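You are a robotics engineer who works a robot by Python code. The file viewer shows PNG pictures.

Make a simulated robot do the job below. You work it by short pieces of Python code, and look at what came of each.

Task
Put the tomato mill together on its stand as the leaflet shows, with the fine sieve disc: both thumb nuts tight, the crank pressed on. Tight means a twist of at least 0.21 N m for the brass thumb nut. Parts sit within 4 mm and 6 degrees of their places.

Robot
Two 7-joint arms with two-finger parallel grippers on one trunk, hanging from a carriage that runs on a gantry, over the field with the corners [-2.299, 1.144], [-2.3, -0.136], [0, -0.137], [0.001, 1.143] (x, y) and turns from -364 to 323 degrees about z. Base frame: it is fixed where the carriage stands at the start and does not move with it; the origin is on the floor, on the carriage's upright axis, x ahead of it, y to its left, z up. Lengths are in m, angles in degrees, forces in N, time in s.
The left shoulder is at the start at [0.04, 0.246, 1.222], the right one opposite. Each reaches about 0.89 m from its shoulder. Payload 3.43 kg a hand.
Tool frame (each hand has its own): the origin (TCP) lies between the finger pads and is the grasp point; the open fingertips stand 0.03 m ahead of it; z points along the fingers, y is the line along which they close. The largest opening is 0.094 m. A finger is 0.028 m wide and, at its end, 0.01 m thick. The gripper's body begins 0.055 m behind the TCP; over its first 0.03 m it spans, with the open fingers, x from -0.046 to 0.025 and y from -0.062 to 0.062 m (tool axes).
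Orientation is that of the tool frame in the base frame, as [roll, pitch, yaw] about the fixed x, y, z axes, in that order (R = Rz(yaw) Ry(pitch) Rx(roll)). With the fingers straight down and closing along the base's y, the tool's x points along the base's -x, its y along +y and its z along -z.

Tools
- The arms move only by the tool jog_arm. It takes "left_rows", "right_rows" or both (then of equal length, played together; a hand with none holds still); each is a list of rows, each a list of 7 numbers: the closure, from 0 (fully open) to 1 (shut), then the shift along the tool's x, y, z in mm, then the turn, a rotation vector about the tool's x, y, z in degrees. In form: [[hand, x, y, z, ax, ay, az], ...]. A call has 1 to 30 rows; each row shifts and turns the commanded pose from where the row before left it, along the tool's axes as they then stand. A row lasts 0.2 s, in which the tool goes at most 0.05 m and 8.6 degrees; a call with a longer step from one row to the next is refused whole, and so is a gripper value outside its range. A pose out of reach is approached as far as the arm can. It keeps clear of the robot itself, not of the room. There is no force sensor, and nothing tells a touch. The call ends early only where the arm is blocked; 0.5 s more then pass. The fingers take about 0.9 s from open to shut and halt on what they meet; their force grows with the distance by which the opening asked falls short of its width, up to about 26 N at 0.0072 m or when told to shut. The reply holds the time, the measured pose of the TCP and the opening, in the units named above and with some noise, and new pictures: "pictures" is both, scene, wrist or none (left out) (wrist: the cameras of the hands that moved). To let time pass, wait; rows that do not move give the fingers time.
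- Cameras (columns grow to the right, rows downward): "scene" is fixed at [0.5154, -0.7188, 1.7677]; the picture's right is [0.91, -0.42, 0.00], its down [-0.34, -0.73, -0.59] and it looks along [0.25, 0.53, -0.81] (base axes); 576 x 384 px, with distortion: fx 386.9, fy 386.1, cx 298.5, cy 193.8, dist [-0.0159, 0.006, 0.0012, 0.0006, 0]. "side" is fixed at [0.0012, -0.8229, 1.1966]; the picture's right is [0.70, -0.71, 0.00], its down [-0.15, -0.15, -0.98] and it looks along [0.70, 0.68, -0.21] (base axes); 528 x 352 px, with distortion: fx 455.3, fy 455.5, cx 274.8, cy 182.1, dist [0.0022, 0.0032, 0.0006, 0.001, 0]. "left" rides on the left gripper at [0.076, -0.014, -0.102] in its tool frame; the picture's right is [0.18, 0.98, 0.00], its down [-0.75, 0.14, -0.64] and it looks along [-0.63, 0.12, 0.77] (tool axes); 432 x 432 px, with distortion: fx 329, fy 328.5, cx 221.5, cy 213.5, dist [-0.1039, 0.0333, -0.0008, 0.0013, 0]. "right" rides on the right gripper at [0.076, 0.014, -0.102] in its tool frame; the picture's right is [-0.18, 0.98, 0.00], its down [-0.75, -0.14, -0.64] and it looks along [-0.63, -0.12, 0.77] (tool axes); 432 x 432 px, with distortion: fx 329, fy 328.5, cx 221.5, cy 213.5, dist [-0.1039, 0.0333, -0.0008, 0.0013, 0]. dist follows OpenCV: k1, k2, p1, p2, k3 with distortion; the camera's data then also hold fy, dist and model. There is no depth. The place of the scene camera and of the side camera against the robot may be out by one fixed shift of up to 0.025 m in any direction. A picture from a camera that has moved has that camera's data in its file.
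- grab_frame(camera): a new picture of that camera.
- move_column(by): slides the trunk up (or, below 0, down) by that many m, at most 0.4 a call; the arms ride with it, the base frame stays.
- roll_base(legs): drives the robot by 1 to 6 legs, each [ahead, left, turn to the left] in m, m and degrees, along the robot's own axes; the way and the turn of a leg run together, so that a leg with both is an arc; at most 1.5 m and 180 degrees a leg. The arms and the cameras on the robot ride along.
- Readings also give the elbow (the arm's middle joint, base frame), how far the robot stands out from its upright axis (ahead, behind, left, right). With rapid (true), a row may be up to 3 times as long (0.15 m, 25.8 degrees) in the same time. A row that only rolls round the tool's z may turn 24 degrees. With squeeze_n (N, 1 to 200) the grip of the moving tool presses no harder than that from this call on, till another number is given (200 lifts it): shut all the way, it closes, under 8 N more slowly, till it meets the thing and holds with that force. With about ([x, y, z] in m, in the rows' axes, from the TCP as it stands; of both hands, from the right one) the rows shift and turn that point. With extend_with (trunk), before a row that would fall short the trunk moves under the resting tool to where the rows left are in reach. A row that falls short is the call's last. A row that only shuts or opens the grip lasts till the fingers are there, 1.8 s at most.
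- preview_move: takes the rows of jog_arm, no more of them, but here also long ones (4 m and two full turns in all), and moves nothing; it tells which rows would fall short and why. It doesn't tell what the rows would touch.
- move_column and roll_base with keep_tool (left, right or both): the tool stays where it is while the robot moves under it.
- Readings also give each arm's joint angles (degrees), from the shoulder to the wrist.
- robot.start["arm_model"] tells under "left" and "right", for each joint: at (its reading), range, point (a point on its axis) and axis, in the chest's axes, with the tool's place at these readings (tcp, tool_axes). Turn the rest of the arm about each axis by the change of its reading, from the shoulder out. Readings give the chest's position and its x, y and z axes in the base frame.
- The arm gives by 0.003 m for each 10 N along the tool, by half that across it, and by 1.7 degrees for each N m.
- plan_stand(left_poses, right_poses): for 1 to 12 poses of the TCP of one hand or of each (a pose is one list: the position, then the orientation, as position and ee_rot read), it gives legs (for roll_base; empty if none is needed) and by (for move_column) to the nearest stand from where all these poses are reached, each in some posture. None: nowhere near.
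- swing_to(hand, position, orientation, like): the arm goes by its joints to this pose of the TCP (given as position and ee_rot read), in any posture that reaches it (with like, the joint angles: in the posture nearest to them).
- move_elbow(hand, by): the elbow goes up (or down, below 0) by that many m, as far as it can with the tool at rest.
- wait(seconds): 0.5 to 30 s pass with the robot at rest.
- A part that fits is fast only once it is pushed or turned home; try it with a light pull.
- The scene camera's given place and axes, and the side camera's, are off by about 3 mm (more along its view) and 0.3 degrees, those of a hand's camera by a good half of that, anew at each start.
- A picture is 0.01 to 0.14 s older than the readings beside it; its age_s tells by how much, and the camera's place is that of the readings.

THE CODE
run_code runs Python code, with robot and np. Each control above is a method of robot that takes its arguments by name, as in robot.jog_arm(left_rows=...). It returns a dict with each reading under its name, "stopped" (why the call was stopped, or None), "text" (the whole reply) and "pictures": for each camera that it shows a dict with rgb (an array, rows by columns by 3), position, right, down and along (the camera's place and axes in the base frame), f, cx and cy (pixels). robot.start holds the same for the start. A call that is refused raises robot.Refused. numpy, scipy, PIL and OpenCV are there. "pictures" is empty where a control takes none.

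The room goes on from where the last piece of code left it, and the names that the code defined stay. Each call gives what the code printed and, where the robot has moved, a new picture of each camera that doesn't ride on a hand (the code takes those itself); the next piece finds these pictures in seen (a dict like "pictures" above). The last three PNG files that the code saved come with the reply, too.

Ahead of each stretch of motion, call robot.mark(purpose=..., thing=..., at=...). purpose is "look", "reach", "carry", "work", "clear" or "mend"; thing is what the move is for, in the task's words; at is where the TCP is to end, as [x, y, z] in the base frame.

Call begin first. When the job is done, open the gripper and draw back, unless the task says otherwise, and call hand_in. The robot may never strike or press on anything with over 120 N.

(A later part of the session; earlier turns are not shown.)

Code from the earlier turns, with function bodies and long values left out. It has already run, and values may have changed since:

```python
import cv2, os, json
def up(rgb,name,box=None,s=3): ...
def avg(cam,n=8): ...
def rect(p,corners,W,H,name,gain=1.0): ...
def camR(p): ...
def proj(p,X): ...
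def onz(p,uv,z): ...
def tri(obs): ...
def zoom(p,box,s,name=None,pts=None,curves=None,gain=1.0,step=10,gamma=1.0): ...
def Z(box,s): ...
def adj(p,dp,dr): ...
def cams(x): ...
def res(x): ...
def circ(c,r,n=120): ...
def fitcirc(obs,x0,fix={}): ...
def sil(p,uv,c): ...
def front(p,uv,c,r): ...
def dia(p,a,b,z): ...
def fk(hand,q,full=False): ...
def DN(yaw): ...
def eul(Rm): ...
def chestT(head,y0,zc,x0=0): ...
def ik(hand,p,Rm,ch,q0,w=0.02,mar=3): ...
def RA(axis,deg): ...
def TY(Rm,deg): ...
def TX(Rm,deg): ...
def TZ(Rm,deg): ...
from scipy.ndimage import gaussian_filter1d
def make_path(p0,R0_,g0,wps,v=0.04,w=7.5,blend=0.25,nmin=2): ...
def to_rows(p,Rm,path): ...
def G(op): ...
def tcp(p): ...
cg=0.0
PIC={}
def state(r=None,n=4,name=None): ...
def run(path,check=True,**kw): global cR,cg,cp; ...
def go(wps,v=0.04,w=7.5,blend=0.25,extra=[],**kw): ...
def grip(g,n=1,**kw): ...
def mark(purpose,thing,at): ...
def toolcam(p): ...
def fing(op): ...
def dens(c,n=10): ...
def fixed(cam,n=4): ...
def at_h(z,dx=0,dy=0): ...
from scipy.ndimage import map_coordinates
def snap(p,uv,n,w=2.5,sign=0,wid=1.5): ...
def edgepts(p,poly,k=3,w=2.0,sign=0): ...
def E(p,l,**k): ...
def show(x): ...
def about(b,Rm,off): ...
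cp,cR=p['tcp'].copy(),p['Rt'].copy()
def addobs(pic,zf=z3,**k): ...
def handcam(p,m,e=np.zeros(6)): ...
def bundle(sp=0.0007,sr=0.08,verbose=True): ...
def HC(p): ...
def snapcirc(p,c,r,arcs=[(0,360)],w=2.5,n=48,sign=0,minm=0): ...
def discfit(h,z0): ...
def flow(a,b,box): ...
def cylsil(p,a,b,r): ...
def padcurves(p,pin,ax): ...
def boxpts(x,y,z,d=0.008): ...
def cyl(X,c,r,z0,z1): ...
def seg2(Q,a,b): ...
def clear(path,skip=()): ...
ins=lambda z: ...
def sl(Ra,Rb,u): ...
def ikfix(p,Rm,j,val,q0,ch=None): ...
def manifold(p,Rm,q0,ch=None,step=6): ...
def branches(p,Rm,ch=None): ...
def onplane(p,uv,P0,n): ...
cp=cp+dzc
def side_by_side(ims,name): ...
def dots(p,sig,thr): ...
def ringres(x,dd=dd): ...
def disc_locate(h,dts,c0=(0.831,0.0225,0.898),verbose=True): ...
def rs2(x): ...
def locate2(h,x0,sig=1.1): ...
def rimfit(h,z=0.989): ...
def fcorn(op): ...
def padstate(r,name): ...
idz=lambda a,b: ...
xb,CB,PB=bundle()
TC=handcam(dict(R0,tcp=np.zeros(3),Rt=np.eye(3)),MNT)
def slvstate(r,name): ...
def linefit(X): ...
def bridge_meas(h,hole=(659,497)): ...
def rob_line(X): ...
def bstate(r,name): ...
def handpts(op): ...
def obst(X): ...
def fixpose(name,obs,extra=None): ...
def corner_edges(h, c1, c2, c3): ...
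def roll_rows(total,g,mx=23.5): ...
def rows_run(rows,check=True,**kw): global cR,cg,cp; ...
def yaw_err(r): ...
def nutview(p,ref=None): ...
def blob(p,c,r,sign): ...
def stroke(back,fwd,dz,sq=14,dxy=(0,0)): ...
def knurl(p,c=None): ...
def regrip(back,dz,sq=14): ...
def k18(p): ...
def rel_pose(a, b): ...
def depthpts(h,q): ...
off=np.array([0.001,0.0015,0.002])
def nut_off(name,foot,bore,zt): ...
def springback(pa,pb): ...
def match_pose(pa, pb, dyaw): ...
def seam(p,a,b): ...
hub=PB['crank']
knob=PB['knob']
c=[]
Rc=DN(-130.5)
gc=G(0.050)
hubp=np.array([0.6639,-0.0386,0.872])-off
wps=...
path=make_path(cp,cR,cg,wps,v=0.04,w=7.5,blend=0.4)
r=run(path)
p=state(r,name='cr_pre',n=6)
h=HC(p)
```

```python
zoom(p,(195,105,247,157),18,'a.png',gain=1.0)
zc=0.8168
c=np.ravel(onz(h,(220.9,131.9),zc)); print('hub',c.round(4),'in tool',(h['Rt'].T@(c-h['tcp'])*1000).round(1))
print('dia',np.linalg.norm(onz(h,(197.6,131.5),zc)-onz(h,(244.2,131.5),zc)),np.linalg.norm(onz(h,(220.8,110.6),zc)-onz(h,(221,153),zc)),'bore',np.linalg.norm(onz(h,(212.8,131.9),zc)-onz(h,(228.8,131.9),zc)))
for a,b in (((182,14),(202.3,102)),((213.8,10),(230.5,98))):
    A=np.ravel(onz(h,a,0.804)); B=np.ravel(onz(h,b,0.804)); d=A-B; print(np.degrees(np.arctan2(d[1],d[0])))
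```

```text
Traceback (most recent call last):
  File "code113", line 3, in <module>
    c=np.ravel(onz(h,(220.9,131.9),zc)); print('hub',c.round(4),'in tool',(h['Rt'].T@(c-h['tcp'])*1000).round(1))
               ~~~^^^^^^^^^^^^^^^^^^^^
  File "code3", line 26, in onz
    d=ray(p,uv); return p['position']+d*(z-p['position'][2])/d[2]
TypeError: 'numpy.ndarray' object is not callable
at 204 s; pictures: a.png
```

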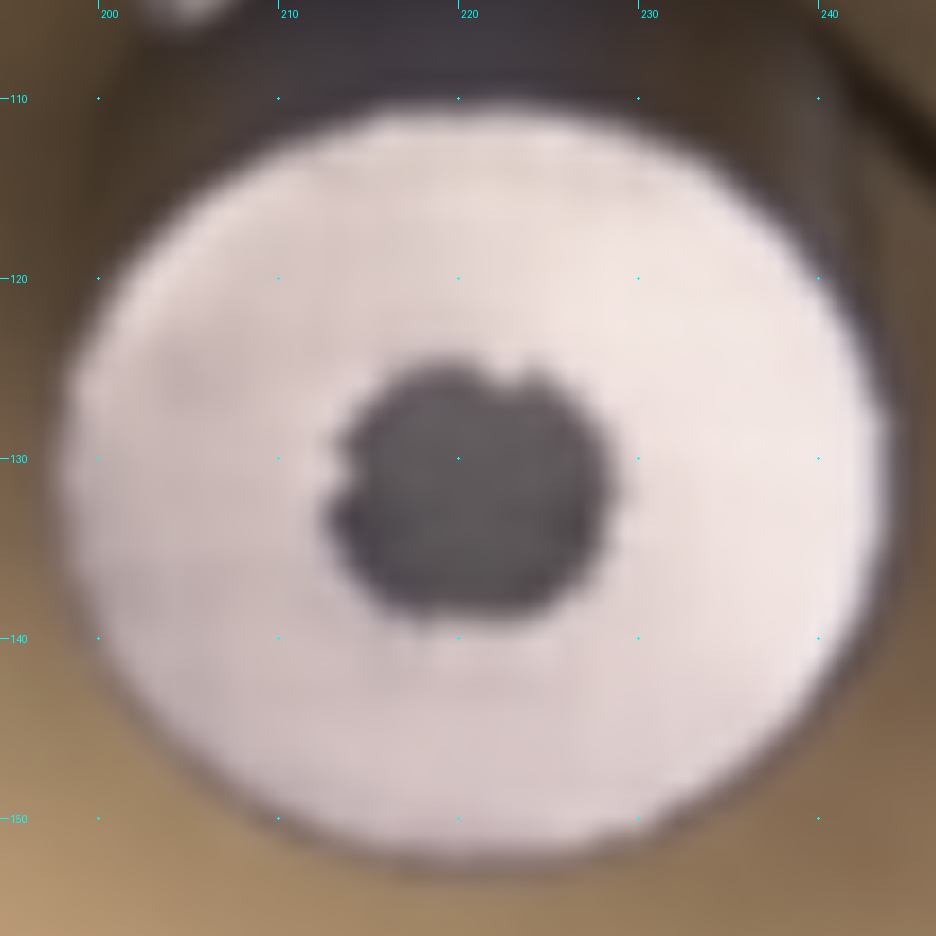

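```python
def ray(p,uv):
    K=np.array([[p['f'],0,p['cx']],[0,p.get('fy',p['f']),p['cy']],[0,0,1.]])
    n=cv2.undistortPointsIter(np.array(uv,float).reshape(1,1,2),K,np.array(p['dist'],float),None,None,(cv2.TERM_CRITERIA_COUNT|cv2.TERM_CRITERIA_EPS,40,1e-9))[0,0]
    d=n[0]*np.array(p['right'])+n[1]*np.array(p['down'])+np.array(p['along']); return d/np.linalg.norm(d)
print(proj(h,onz(h,(30,40),0.8)),proj(h,onz(h,(220.9,131.9),0.8)))
c=np.ravel(onz(h,(220.9,131.9),zc)); print('hub',c.round(4),'in tool',(h['Rt'].T@(c-h['tcp'])*1000).round(1))
print('dia',np.linalg.norm(onz(h,(197.6,131.5),zc)-onz(h,(244.2,131.5),zc)),np.linalg.norm(onz(h,(220.8,110.6),zc)-onz(h,(221,153),zc)),'bore',np.linalg.norm(onz(h,(212.8,131.9),zc)-onz(h,(228.8,131.9),zc)))
for a,b in (((182,14),(202.3,102)),((213.8,10),(230.5,98))):
    A=np.ravel(onz(h,a,0.804)); B=np.ravel(onz(h,b,0.804)); d=A-B; print(np.degrees(np.arctan2(d[1],d[0])))
ims=[]
for n in ['pad_pre','pad_grip','pad_free','slv_hover','slv_free','br_free']:
    hh=HC(PIC[n]); X=np.array([0.831,0.0225,1.015])
    if n in('pad_pre',): X=np.array([*PB['tip'][:2],0.805])
    q=proj(hh,X)[0]; print(n,q,np.linalg.norm(X-hh['position']))
    if 25<q[0]<407 and 25<q[1]<407: ims.append(zoom(hh,(int(q[0])-25,int(q[1])-25,int(q[0])+25,int(q[1])+25),7,None,step=50))
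side_by_side(ims,'a.png')
```

```text
[[30. 40.]] [[220.9 131.9]]
hub [ 0.6619 -0.0385  0.8168] in tool [ 0.9  0.8 54.4]
dia 0.023715307810768166 0.023702231306735478 bore 0.008146079068214013
-130.3204641877634
-129.71997413277438
pad_pre [195.827   49.9057] 0.15064398623485098
pad_grip [311.2422   0.7632] 0.36484195028162514
pad_free [203.4091 117.238 ] 0.11305289558005291
slv_hover [223.8201 106.0658] 0.20925538737411248
slv_free [218.5557 224.7278] 0.11616257028979245
br_free [217.1861 185.5216] 0.1294749525868231
at 204 s; pictures: a.png
```

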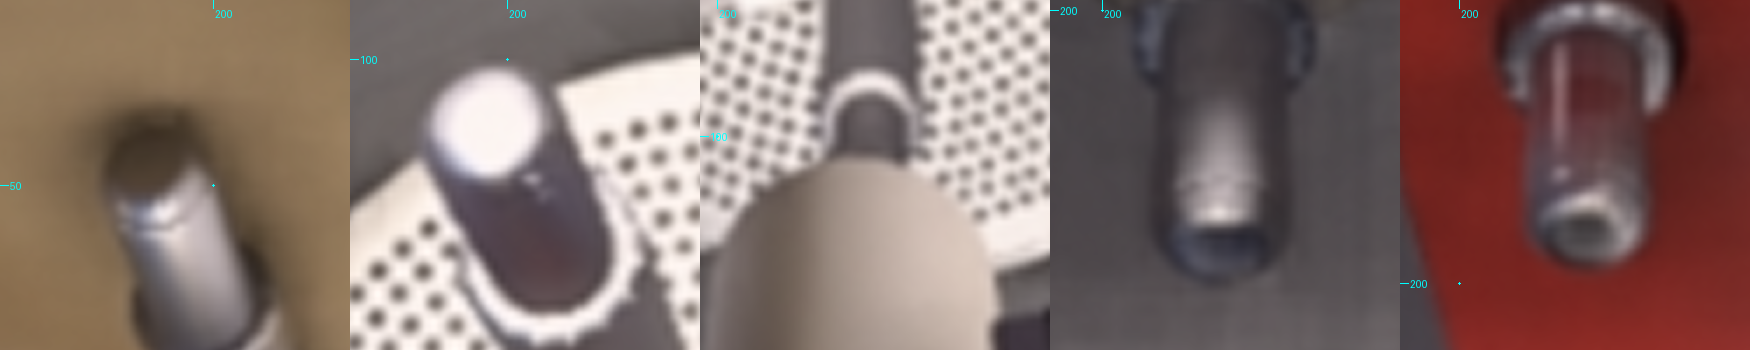

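```python
tgt=cp+np.array([-0.0013,0.0,-0.0385])
r=go([(tgt,DN(-130.2),G(0.040))],v=0.015,extra=[(tgt,DN(-130.2),1.0)],squeeze_n=200)
p=state(r,name='cr_grip',n=6); h=HC(p)
zoom(p,(120,0,320,220),5,'a.png',gain=1.1)
```

```text
tcp [ 0.6633 -0.0389  0.835 ] err mm [1.7 1.2 3.5] rot err [0.15 0.25 0.06] | t 206.5 read [0.6628, -0.0399, 0.8347] open 0.0231 q [20.5, 107.0, -63.1, 104.4, -46.0, 6.4, 117.3] stopped None chest [-0.0018, -0.0785, 1.2203]
at 207 s; pictures: scene, side, a.png
```

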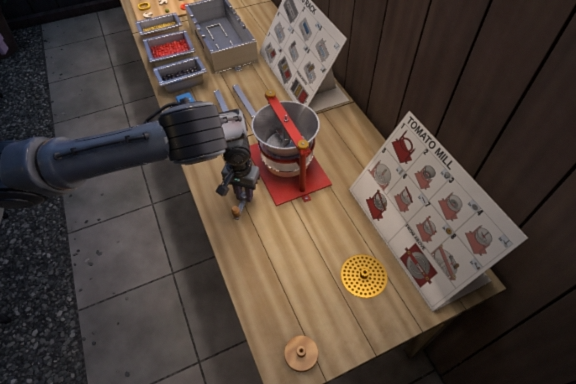

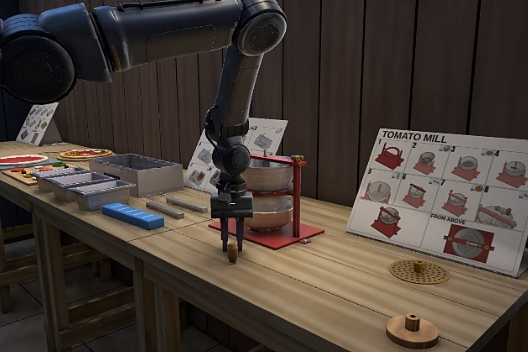

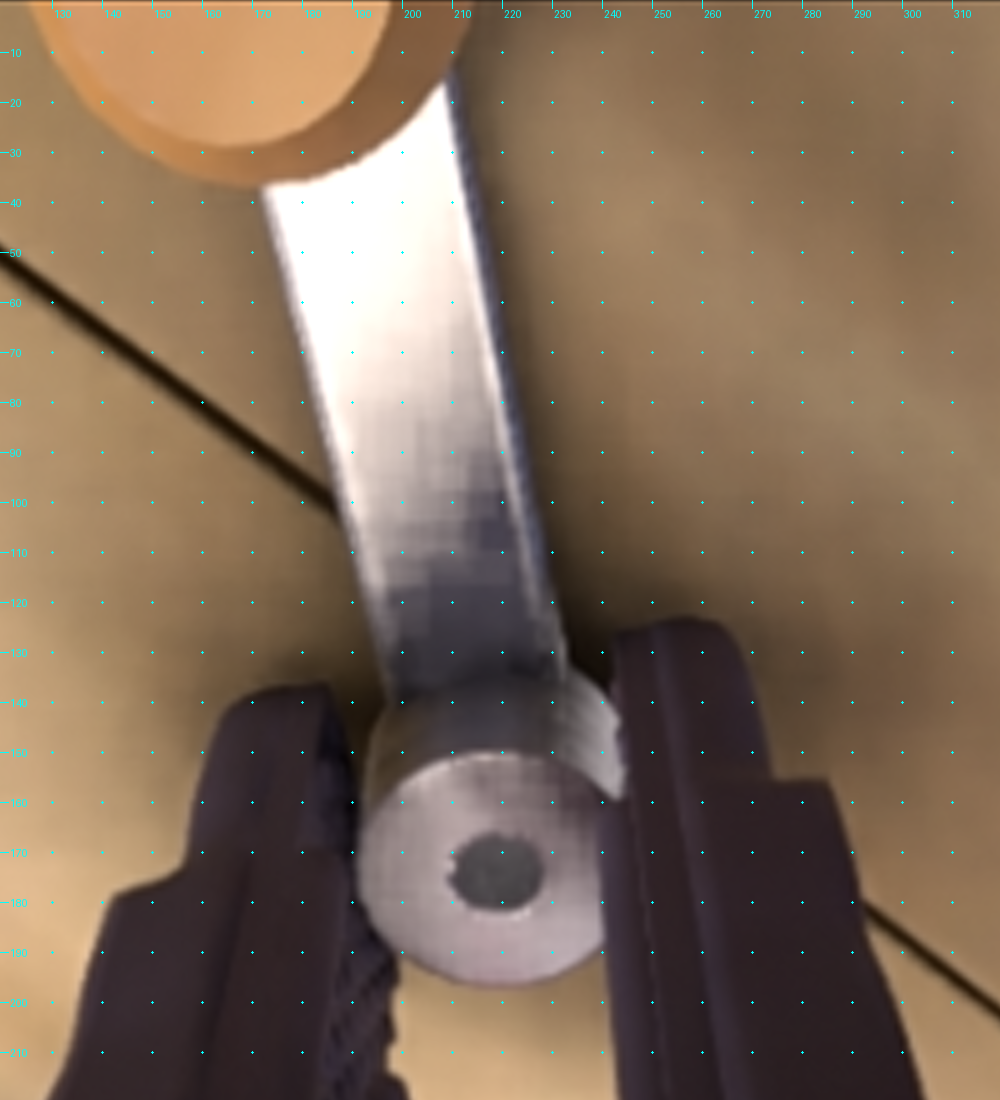

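```python
c=np.ravel(onz(h,(218.6,173.8),0.8168)); print('hub in tool',(h['Rt'].T@(c-h['tcp'])*1000).round(1))
Rk=DN(-90); SH=np.array([0.8305,0.0225,1.0195])
hov=np.array([SH[0]-0.019,SH[1]-0.001,SH[2]+0.036+0.030])-off
wps=[(cp+[0,0,0.06],cR,1.0,0.03),(np.array([0.672,-0.035,1.045]),DN(-118),1.0),(np.array([0.735,-0.005,1.092]),DN(-100),1.0),(hov,Rk,1.0,0.03)]
path=make_path(cp,cR,cg,wps,v=0.04,w=7.5,blend=0.45)
clear([(a,b,G(0.023)) for a,b,_ in path])
crk=np.vstack([boxpts((-0.012,0.083),(-0.012,0.012),(-0.01,0.037))])
best={}
for i,(p_,R_,g_) in enumerate(path):
    print(p_.round(3),end=' ')
    for k,v in obst(p_+crk@R_.T).items():
        if v.min()<best.get(k,(9,))[0]: best[k]=(round(float(v.min()),4),i)
print(best)
print(robot.preview_move(right_rows=to_rows(cp,cR,path))['text'][:400])
```

```text
hub in tool [-0.5 -0.5 18.2]
{('fing', 'table'): (0.0103, 0)}
[ 0.662 -0.04   0.839] [ 0.662 -0.04   0.862] [ 0.663 -0.04   0.895] [ 0.664 -0.039  0.931] [ 0.667 -0.037  0.97 ] [ 0.671 -0.035  1.008] [ 0.682 -0.03   1.041] [ 0.702 -0.021  1.065] [ 0.727 -0.01   1.081] [0.755 0.001 1.087] [0.782 0.011 1.086] [0.803 0.018 1.084] [0.81  0.02  1.084] {'table': (0.0033, 0), 'hopper': (0.045, 7), 'postN': (0.0387, 12), 'postF': (0.1034, 12), 'ring': (0.0757, 3), 'coarse': (0.3215, 0), 'wood': (0.366, 1), 'leaf': (0.243, 12), 'bridge': (0.0475, 12), 'shaft': (0.0269, 12)}
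every row is in reach
at 207 s; pictures: scene, side
```

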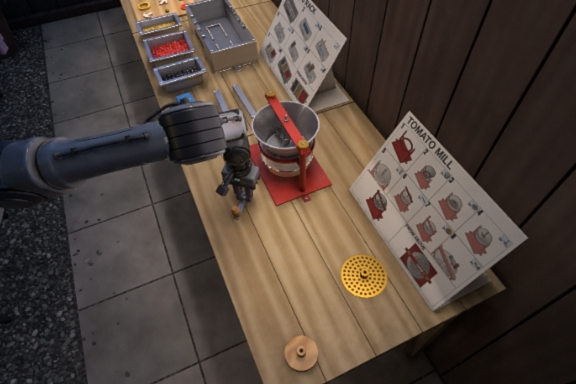

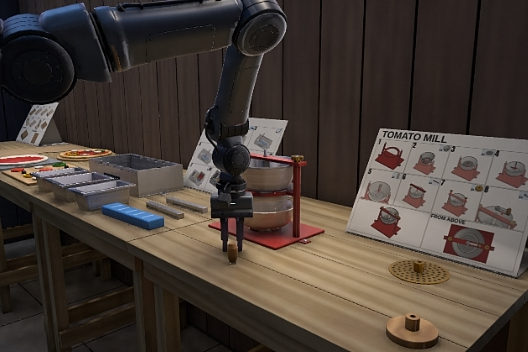

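```python
q=proj(TC,np.array([Rk.T@(SH-(hov+off)),Rk.T@(SH-[0,0,0.0165]-(hov+off))])); print(q)
assert q[0,0]<190 and q[0,1]<133
mark('carry','crank',[0.8305,0.0225,1.039])
r=run(path)
p=state(r,name='cr_hover',n=6); h=HC(p)
zoom(p,(110,0,330,220),5,'a.png',gain=1.1)
s=fixed('side',10); zoom(s,(245,110,310,165),15,'b.png',gain=1.3)
```

```text
[[186.1272 131.5673]
 [188.5184 118.9495]]
tcp [0.8111 0.0228 1.0849] err mm [0.6 2.8 1.4] rot err [0.05 0.08 0.36] | t 209.6 read [0.8108, 0.0236, 1.0846] open 0.0231 q [-18.0, 128.0, -24.3, 69.7, -57.7, 49.1, 64.6] stopped None chest [-0.0002, -0.0782, 1.2226]
at 210 s; pictures: scene, side, a.png, b.png
```

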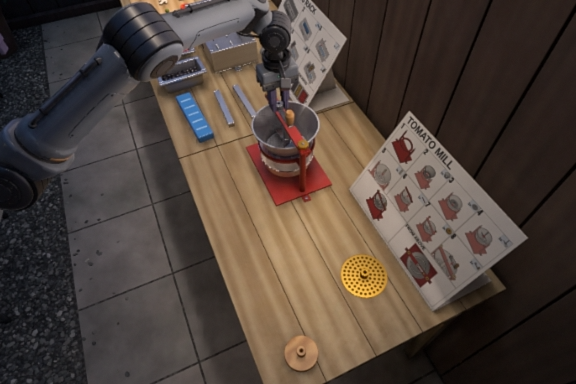

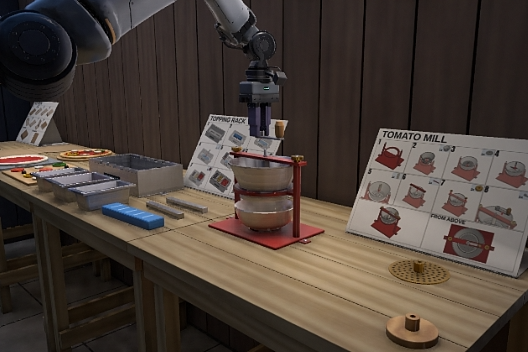

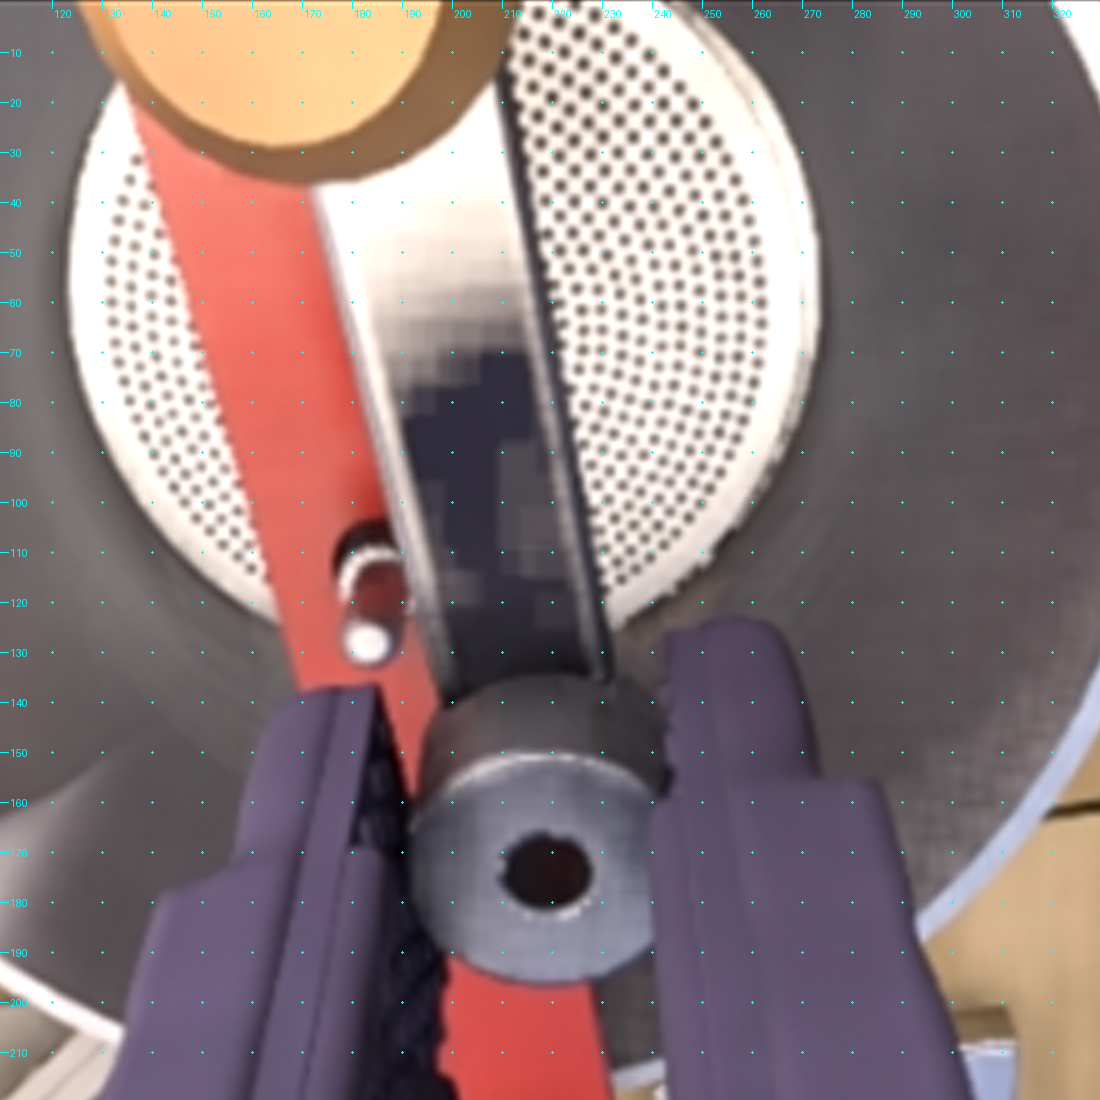

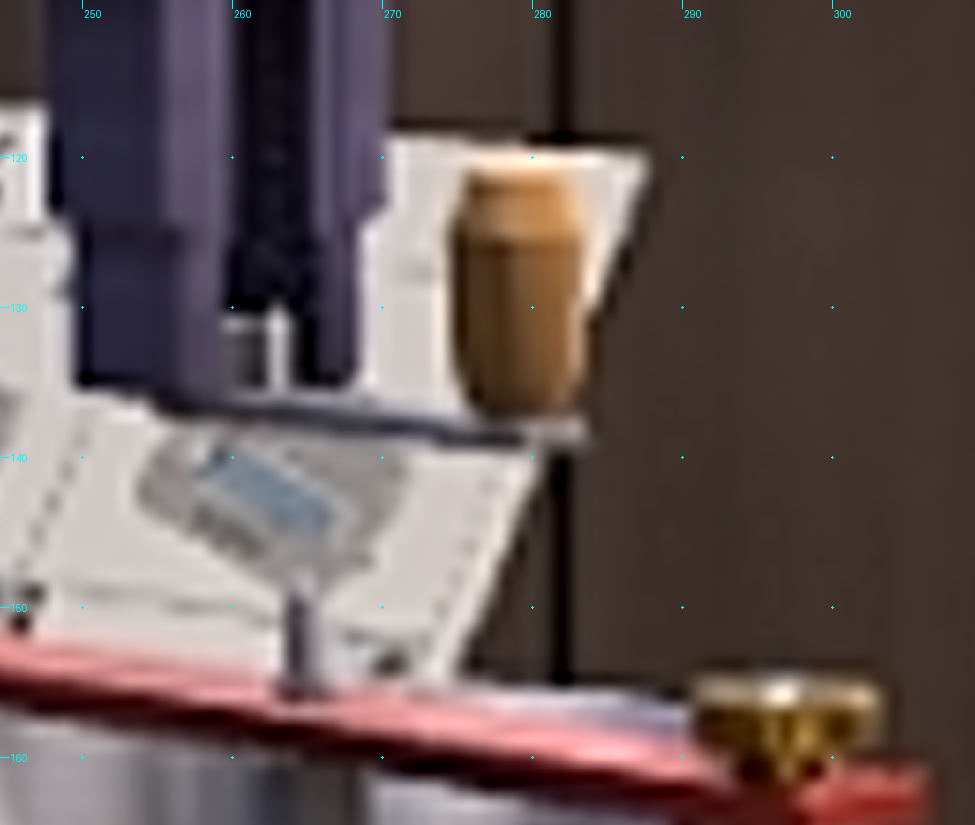

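```python
zoom(p,(165,95,205,140),20,'a.png')
T=np.ravel(onz(h,(183.0,127.9),1.0195)); Sd=np.ravel(onz(h,(185.2,116.0),1.003)); Hb=np.ravel(onz(h,(218.7,173.9),h['tcp'][2]-0.0182))
print('tip',T.round(4),'shoulder',Sd.round(4),'hub',Hb.round(4),'d',((T-Hb)*1000).round(1))
# triangulate the tip height with side cam
print(proj(s,T),proj(s,Hb-[0,0,0.018]))
```

```text
tip [0.831  0.0212 1.0195] shoulder [0.8313 0.0216 1.003 ] hub [0.8115 0.0234 1.0667] d [ 19.5  -2.2 -47.2]
[[264.8047 148.3816]] [[258.6996 137.7275]]
at 210 s; pictures: a.png
```

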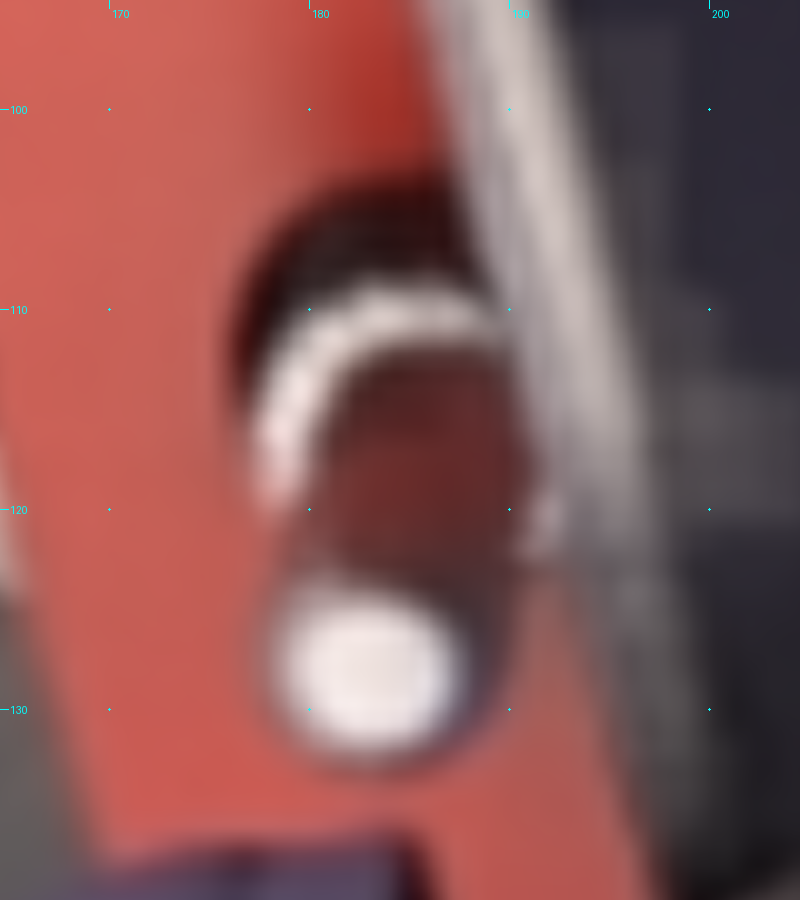

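```python
h0=h
t1=cp+np.array([0.0195,-0.0019,-0.008]); t2=cp+np.array([0.0195,-0.0019,-0.026])
r=go([(t1,cR,1.0),(t2,cR,1.0)],v=0.010,blend=0.4)
p=state(r,name='cr_h2',n=6); h=HC(p)
zoom(p,(0,0,432,290),2.4,'a.png',gain=1.0,step=20)
zoom(PIC['cr_hover'],(0,0,432,290),2.4,'c.png',gain=1.0,step=20)
s=fixed('side',12); zoom(s,(250,130,290,162),25,'b.png',gain=1.3)
```

```text
tcp [0.8304 0.0179 1.0596] err mm [ 0.4 -0.2  2.1] rot err [0.14 0.04 0.2 ] | t 211.1 read [0.8315, 0.0198, 1.0609] open 0.0231 q [-24.0, 125.6, -22.8, 64.7, -54.8, 49.9, 64.1] stopped None chest [-0.0001, -0.0783, 1.2226]
at 211 s; pictures: scene, side, a.png, c.png, b.png
```

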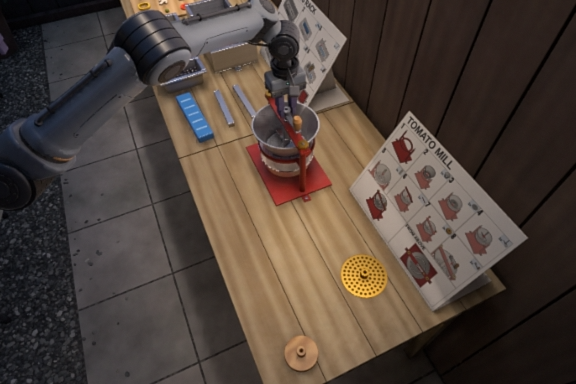

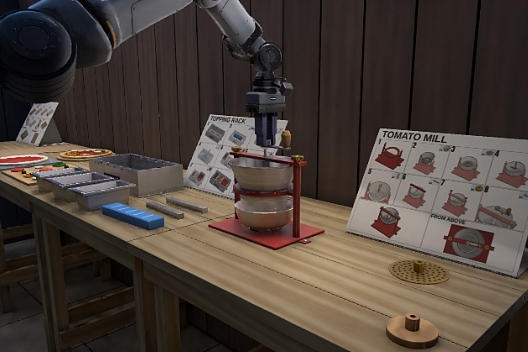

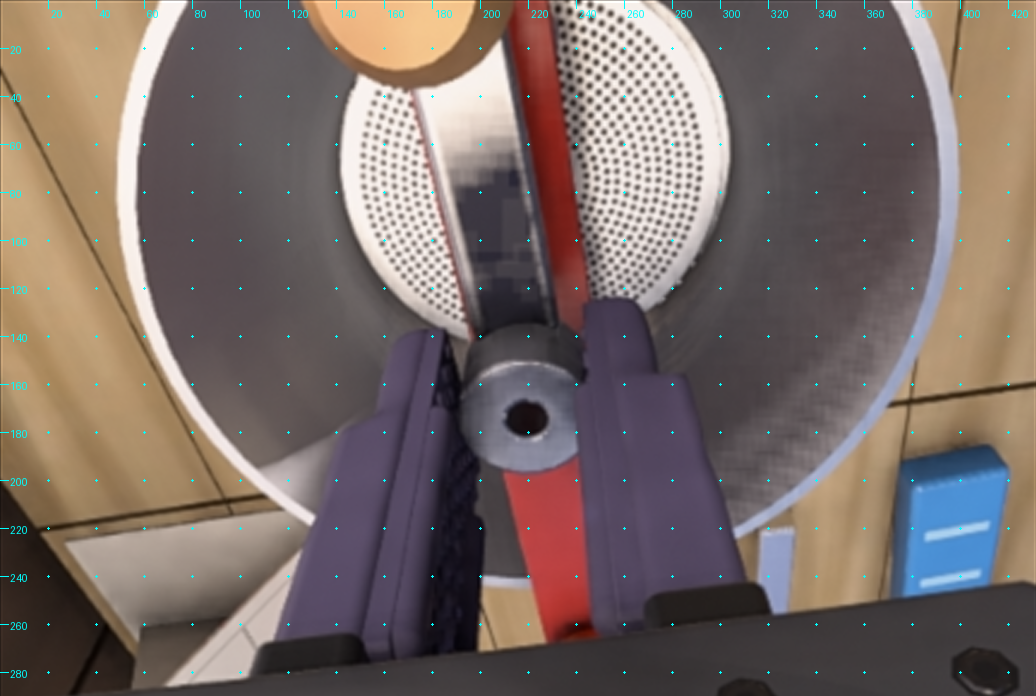

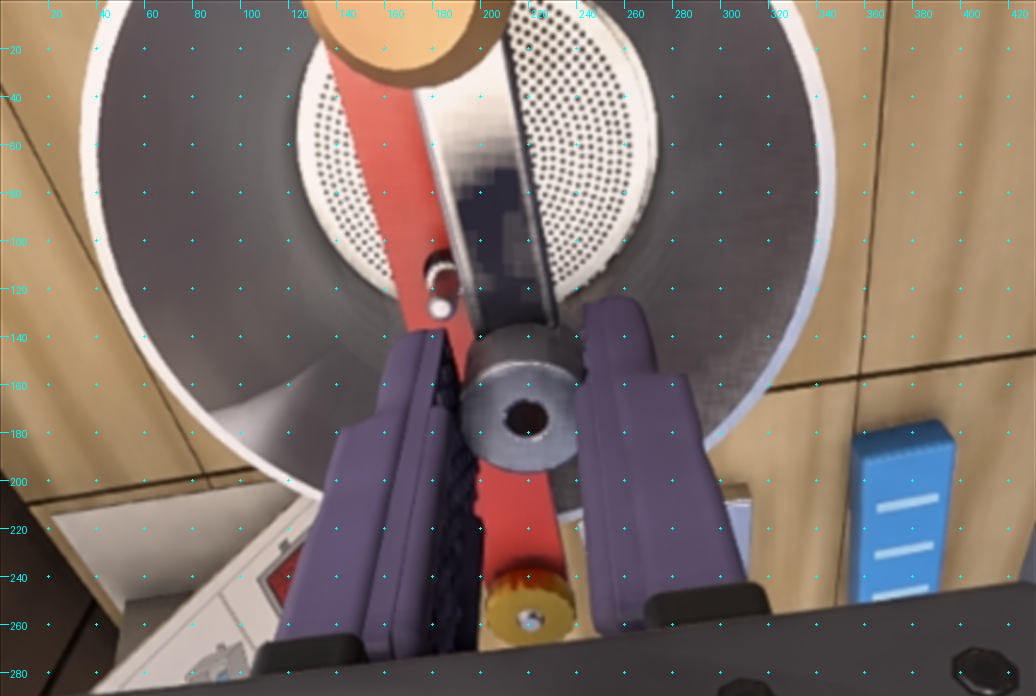

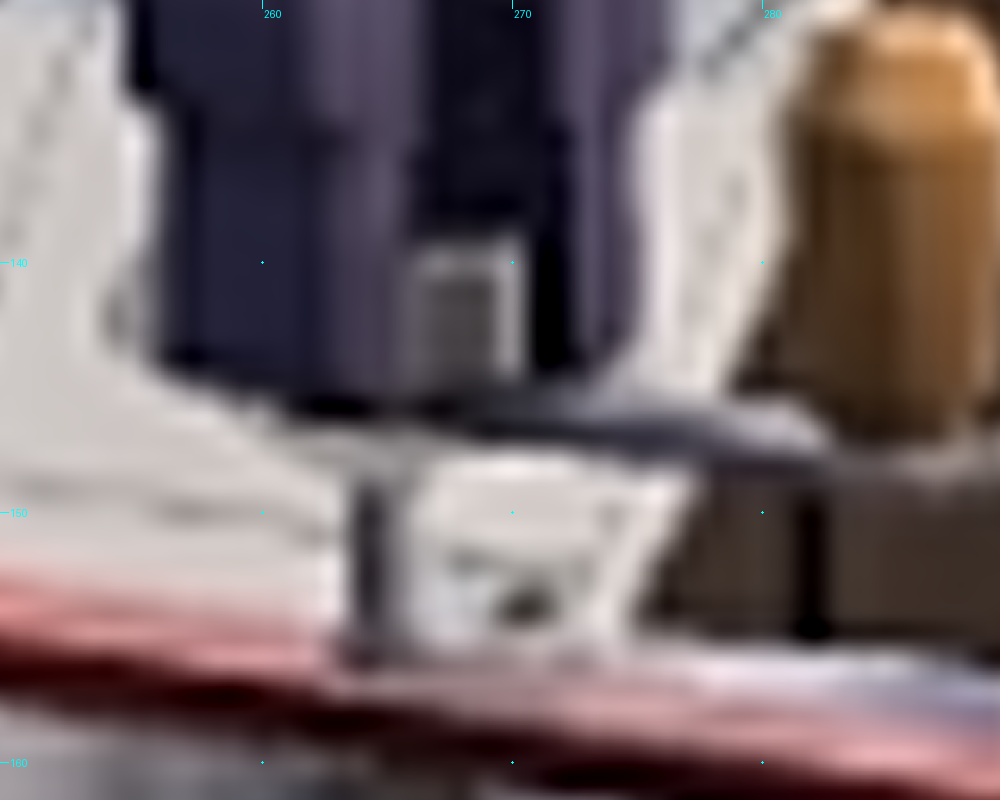

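```python
def rimfit(hh,x0,fix,r_in=None):
    g=hh['f32'].mean(2); x=np.array(x0,float)
    for it in range(2):
        pts=[]
        for a in np.radians(np.arange(0,360,4)):
            rr=np.arange(x[3]-0.004,x[3]+0.004,0.00005)
            q=proj(hh,np.c_[x[0]+rr*np.cos(a),x[1]+rr*np.sin(a),np.full(len(rr),x[2])])
            m=q[len(q)//2]
            if not(8<m[0]<424 and 8<m[1]<230) or 108<m[0]<312: continue
            v=gaussian_filter1d(map_coordinates(g,[q[:,1],q[:,0]],order=3),8,order=1)
            pts.append(q[np.argmax(v[8:-8])+8])
        x,res=fitcirc([(hh,np.array(pts))],x,fix)
    return x,len(pts),np.abs(res).mean().round(2),np.abs(res).max()
a0,n0,e0,m0=rimfit(h0,[0.831,0.022,0.989,0.0925],{2:0.989}); print(a0.round(5),n0,e0,m0)
a1,n1,e1,m1=rimfit(h,a0,{3:a0[3]}); print(a1.round(5),n1,e1,m1)
T=np.ravel(onz(h0,(183.1,128.2),1.0195))
def hub_off(hh):
    a1,n1,e1,m1=rimfit(hh,a0,{3:a0[3]})
    T1=T+a1[:3]-a0[:3]
    Hb=hh['tcp']+hh['Rt']@hubt
    print('rim',a1.round(4),e1,'tip',T1.round(4),'hub bottom',Hb.round(4),'tip-hub mm',((T1-Hb)*1000).round(2)); return T1-Hb
hubt=h0['Rt'].T@(np.ravel(onz(h0,(218.7,173.9),h0['tcp'][2]-0.0182))-h0['tcp'])+[0,0,0.018]; print(hubt)
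d=hub_off(h)
a=s['f32']
print(np.arange(254,278))
for v in range(140,157): print(v,(a[v,254:278].mean(1)).round(0).astype(int))
```

```text
[0.8292 0.022  0.989  0.0911] 37 0.08 0.3
[0.8289 0.021  0.9886 0.0911] 40 0.1 0.3
[-0.0006 -0.0004  0.0362]
rim [0.8289 0.021  0.9886 0.0911] 0.1 tip [0.8307 0.0204 1.0191] hub bottom [0.8308 0.0186 1.0234] tip-hub mm [-0.04  1.83 -4.3 ]
[254 255 256 257 258 259 260 261 262 263 264 265 266 267 268 269 270 271 272 273 274 275 276 277]
140 [151 111  54  25  32  32  32  31  27  44  53  55  67  94  81  91 111   7   7  63  52  93 173 162]
141 [129 107  56  25  32  32  32  31  27  44  52  53  71  62  53  60 111   5   5  62  50  92 174 154]
142 [103 110  58  26  32  32  32  31  26  43  53  53  70  60  55  61 109   2   3  60  50  97 172 147]
143 [112 105  53  23  30  31  30  30  26  43  52  53  69  56  53  59 108   1   1  52  44 112 166 159]
144 [148 129  54  12  19  22  24  27  25  40  52  54  69  57  50  61  99   8   4  36  86 143 162 159]
145 [157 160 137  95  72  40  35  26  19  27  43  49  54  40  33  37  47  37  56  74 118 128 147 162]
146 [155 156 159 161 155 113 108  47  12   4   7  32  28  10  21  32  42  49  66  92  99  94  97 103]
147 [153 154 153 153 158 158 132 110 106 112  96  84  91  74  58  34  39  37  38  37  42  42  45  56]
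148 [155 155 154 153 153 156 160 146 125 117 115 118 111 134 156 163 174 163 156 121 108  78  84  74]
149 [141 142 144 151 156 157 158 161 161 142  77  90 110 157 165 162 161 160 161 163 164 161 172 119]
150 [151 145 129 119 127 133 137 140 151 150  45  71 134 166 162 160 158 157 157 157 134 161 157  76]
151 [157 158 156 154 155 155 155 142 125 124  44  74 126 147 150 160 163 162 160 159 146 167 128  46]
152 [158 157 157 156 157 156 157 159 165 162  41  68 120 137 107 117 130 132 135 129 162 149  62  35]
153 [146 149 152 158 157 160 160 159 164 160  41  68 123 155 146 149 109  87 123 134 165 121  38  37]
154 [112 117 124 132 132 137 142 146 163 155  53  73 125 152 147 122  55  56 117 161 165  80  28  32]
155 [124 125 121 120 118 115 119 121 130  92  63  66  97 140 147 125 120 134 140 147 157 111  94  88]
156 [ 29  49  67  94 119 125 131 128 127  82  41  60  72  91 101 102 111 126 109 115 145 141 150 160]
at 211 s; pictures: none, as the robot has not moved
```

```python
r=go([(cp+np.array([0.0,0.0017,-0.003]),cR,1.0)],v=0.008)
p=state(r,name='cr_h3',n=6); h=HC(p)
d=hub_off(h)
s=fixed('side',12); zoom(s,(250,130,290,162),25,'b.png',gain=1.3)
a=s['f32']
for v in range(141,152): print(v,(a[v,254:278].mean(1)).round(0).astype(int))
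```

```text
tcp [0.8297 0.0217 1.0562] err mm [-0.3  1.9  1.7] rot err [0.1  0.13 0.21] | t 211.8 read [0.8295, 0.0216, 1.0549] open 0.0231 q [-24.6, 125.3, -22.2, 64.6, -54.5, 49.6, 64.5] stopped None chest [-0.0002, -0.0783, 1.2226]
rim [0.8283 0.0225 0.9895 0.0911] 0.1 tip [0.8301 0.0219 1.02  ] hub bottom [0.83   0.0224 1.02  ] tip-hub mm [ 0.11 -0.52 -0.03]
141 [134  69  19  27  28  28  28  26  40  58  59  59  59  51  75 115  13  36  62  54  63 174 161 150]
142 [107  71  19  27  30  29  29  26  38  56  56  69  87  65  61 144   4   2  47  52  62 175 161 144]
143 [117  70  19  28  30  30  29  27  37  55  55  62  66  53  55 137   2   1  46  51  61 175 157 157]
144 [154  92  17  27  29  29  29  27  36  54  56  61  64  54  54 130   5   9  47  47  57 175 153 155]
145 [164 109  11  20  24  26  26  25  35  54  56  60  57  46  50 126   3   2  36  32  77 172 159 165]
146 [160 139  43   6  10  11  15  19  26  49  57  61  61  48  48  93  19  28  94 140 180 169 156 174]
147 [156 162 170 164 163 114  69  21  13  25  40  47  52  56  48  39  36  59  84  98 120 115 136 151]
148 [157 156 159 160 162 169 153  94  72  55  41  42  48  52  54  65  54  74  74  85  91  86  86  88]
149 [142 142 146 153 159 161 166 172 172 149  53  74 101 135 131 131 108 104  96  67  57  56  39  53]
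150 [153 147 131 121 128 136 138 143 155 156  32  63 129 172 167 167 166 164 161 149 133 150 125  58]
151 [159 159 158 156 157 157 156 144 129 127  34  67 122 148 150 160 164 163 163 162 154 173 130  46]
at 212 s; pictures: scene, side, b.png
```

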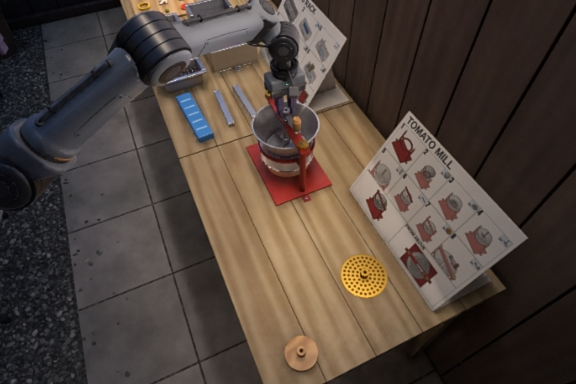

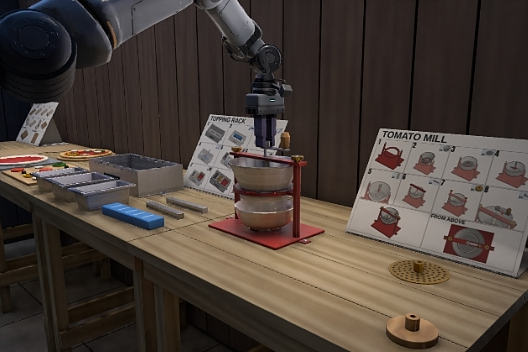

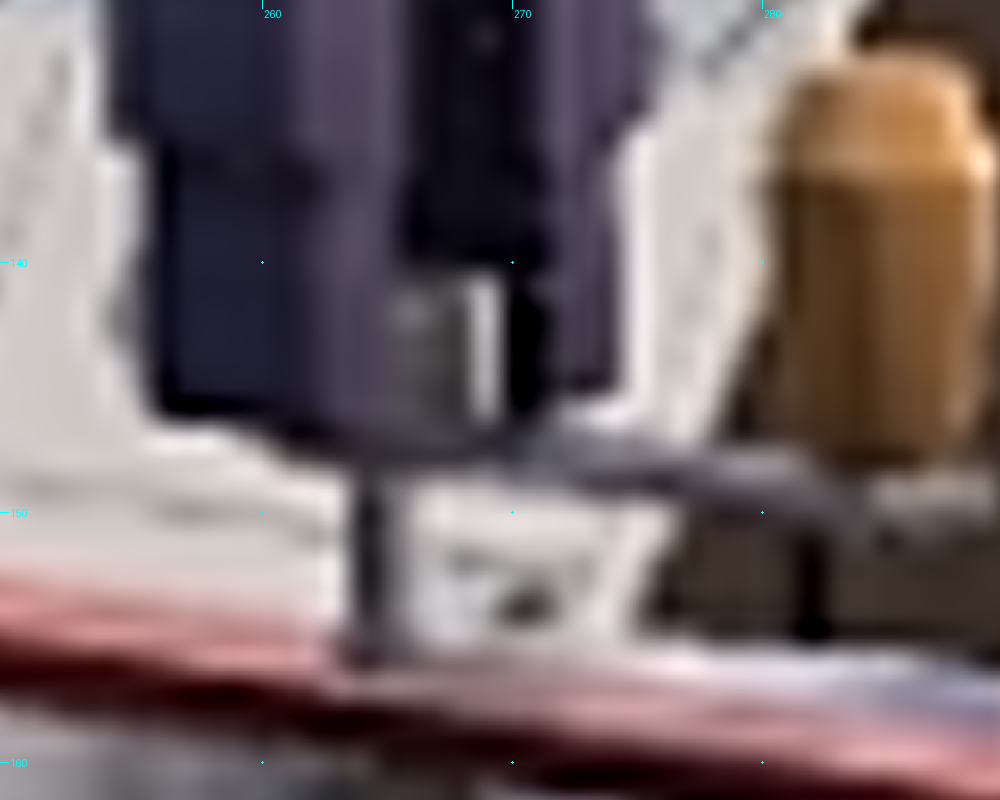

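```python
mark('work','crank',[0.8300,0.0215,1.039])
zc0=cp[2]; 
r=go([(cp+np.array([0.0,-0.0003,-0.020]),cR,1.0)],v=0.004)
p=state(r,name='cr_p1',n=6); h=HC(p)
d=hub_off(h)
zoom(p,(170,110,270,210),9,'a.png',gain=1.2)
s=fixed('side',12); zoom(s,(250,130,305,167),18,'b.png',gain=1.3)
```

```text
tcp [0.8316 0.0219 1.0381] err mm [1.6 2.4 3.6] rot err [0.22 0.2  0.26] | t 213.6 read [0.8309, 0.0218, 1.038] open 0.0231 q [-25.5, 123.6, -21.3, 65.0, -53.5, 47.8, 65.2] stopped None chest [-0.0001, -0.0781, 1.2227]
rim [0.8298 0.0221 0.989  0.0911] 0.13 tip [0.8316 0.0215 1.0195] hub bottom [0.8319 0.0226 1.0019] tip-hub mm [-0.31 -1.12 17.55]
at 214 s; pictures: scene, side, a.png, b.png
```

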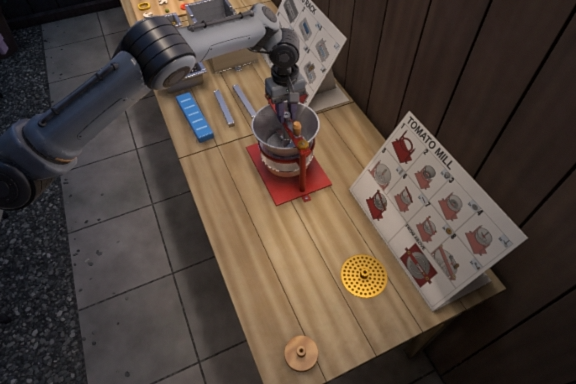

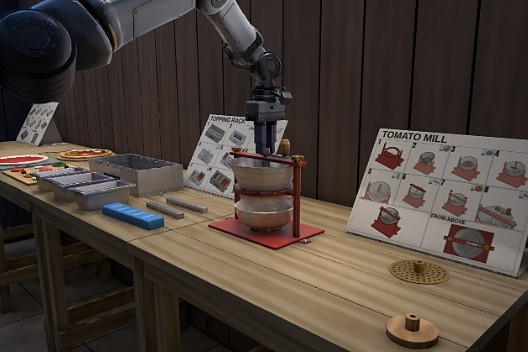

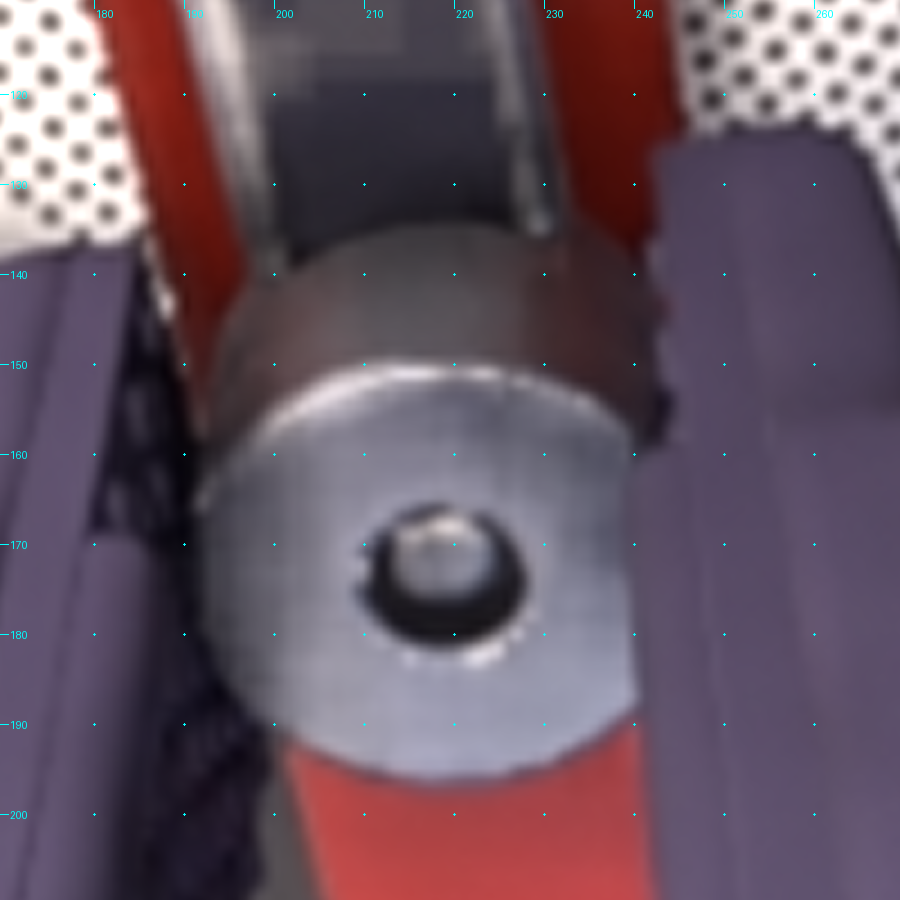

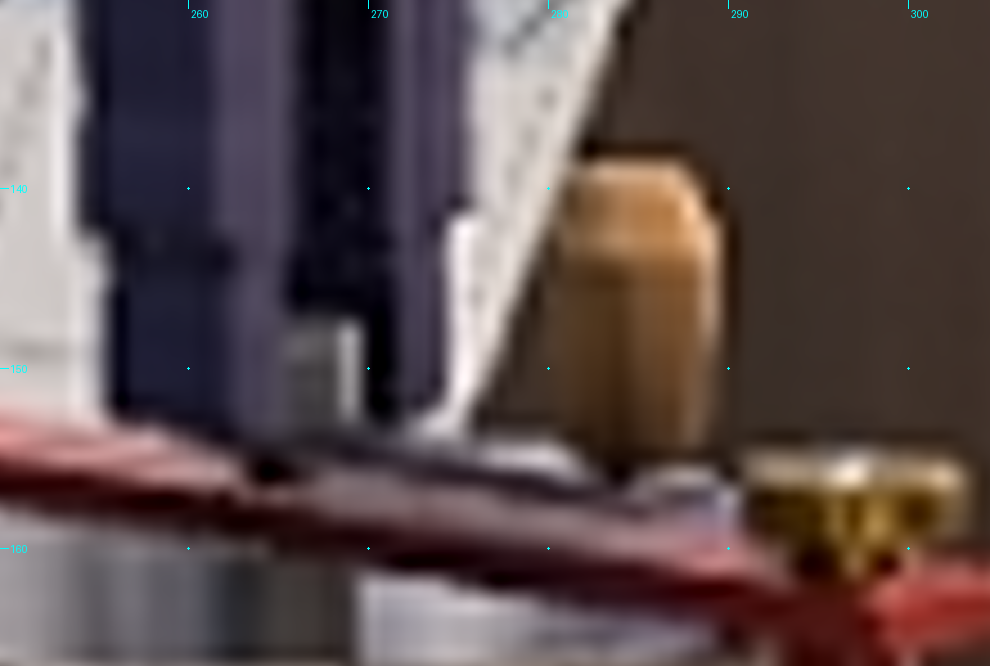

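```python
zp1=cp[2]
r=go([(cp+np.array([0.0,0.0,-0.0065]),cR,1.0)],v=0.003,extra=[(cp+np.array([0.0,0.0,-0.0065]),cR,1.0)])
p=state(r,name='cr_p2',n=6); h=HC(p)
d=hub_off(h)
side_by_side([zoom(PIC[n],(185,140,255,205),9,None,gain=1.2) for n in('cr_p1','cr_p2')],'a.png')
s=fixed('side',12); zoom(s,(250,130,305,167),18,'b.png',gain=1.3)
```

```text
tcp [0.8315 0.0213 1.0382] err mm [ 1.5  1.8 10.2] rot err [0.09 0.15 0.26] | t 214.9 read [0.8313, 0.0229, 1.0369] open 0.0231 q [-25.8, 123.6, -21.2, 64.9, -53.5, 47.8, 65.2] stopped None chest [0.0, -0.0782, 1.2212]
rim [0.8289 0.0214 0.9892 0.0911] 0.1 tip [0.8307 0.0208 1.0197] hub bottom [0.8318 0.022  1.002 ] tip-hub mm [-1.14 -1.19 17.68]
at 215 s; pictures: scene, side, a.png, b.png
```

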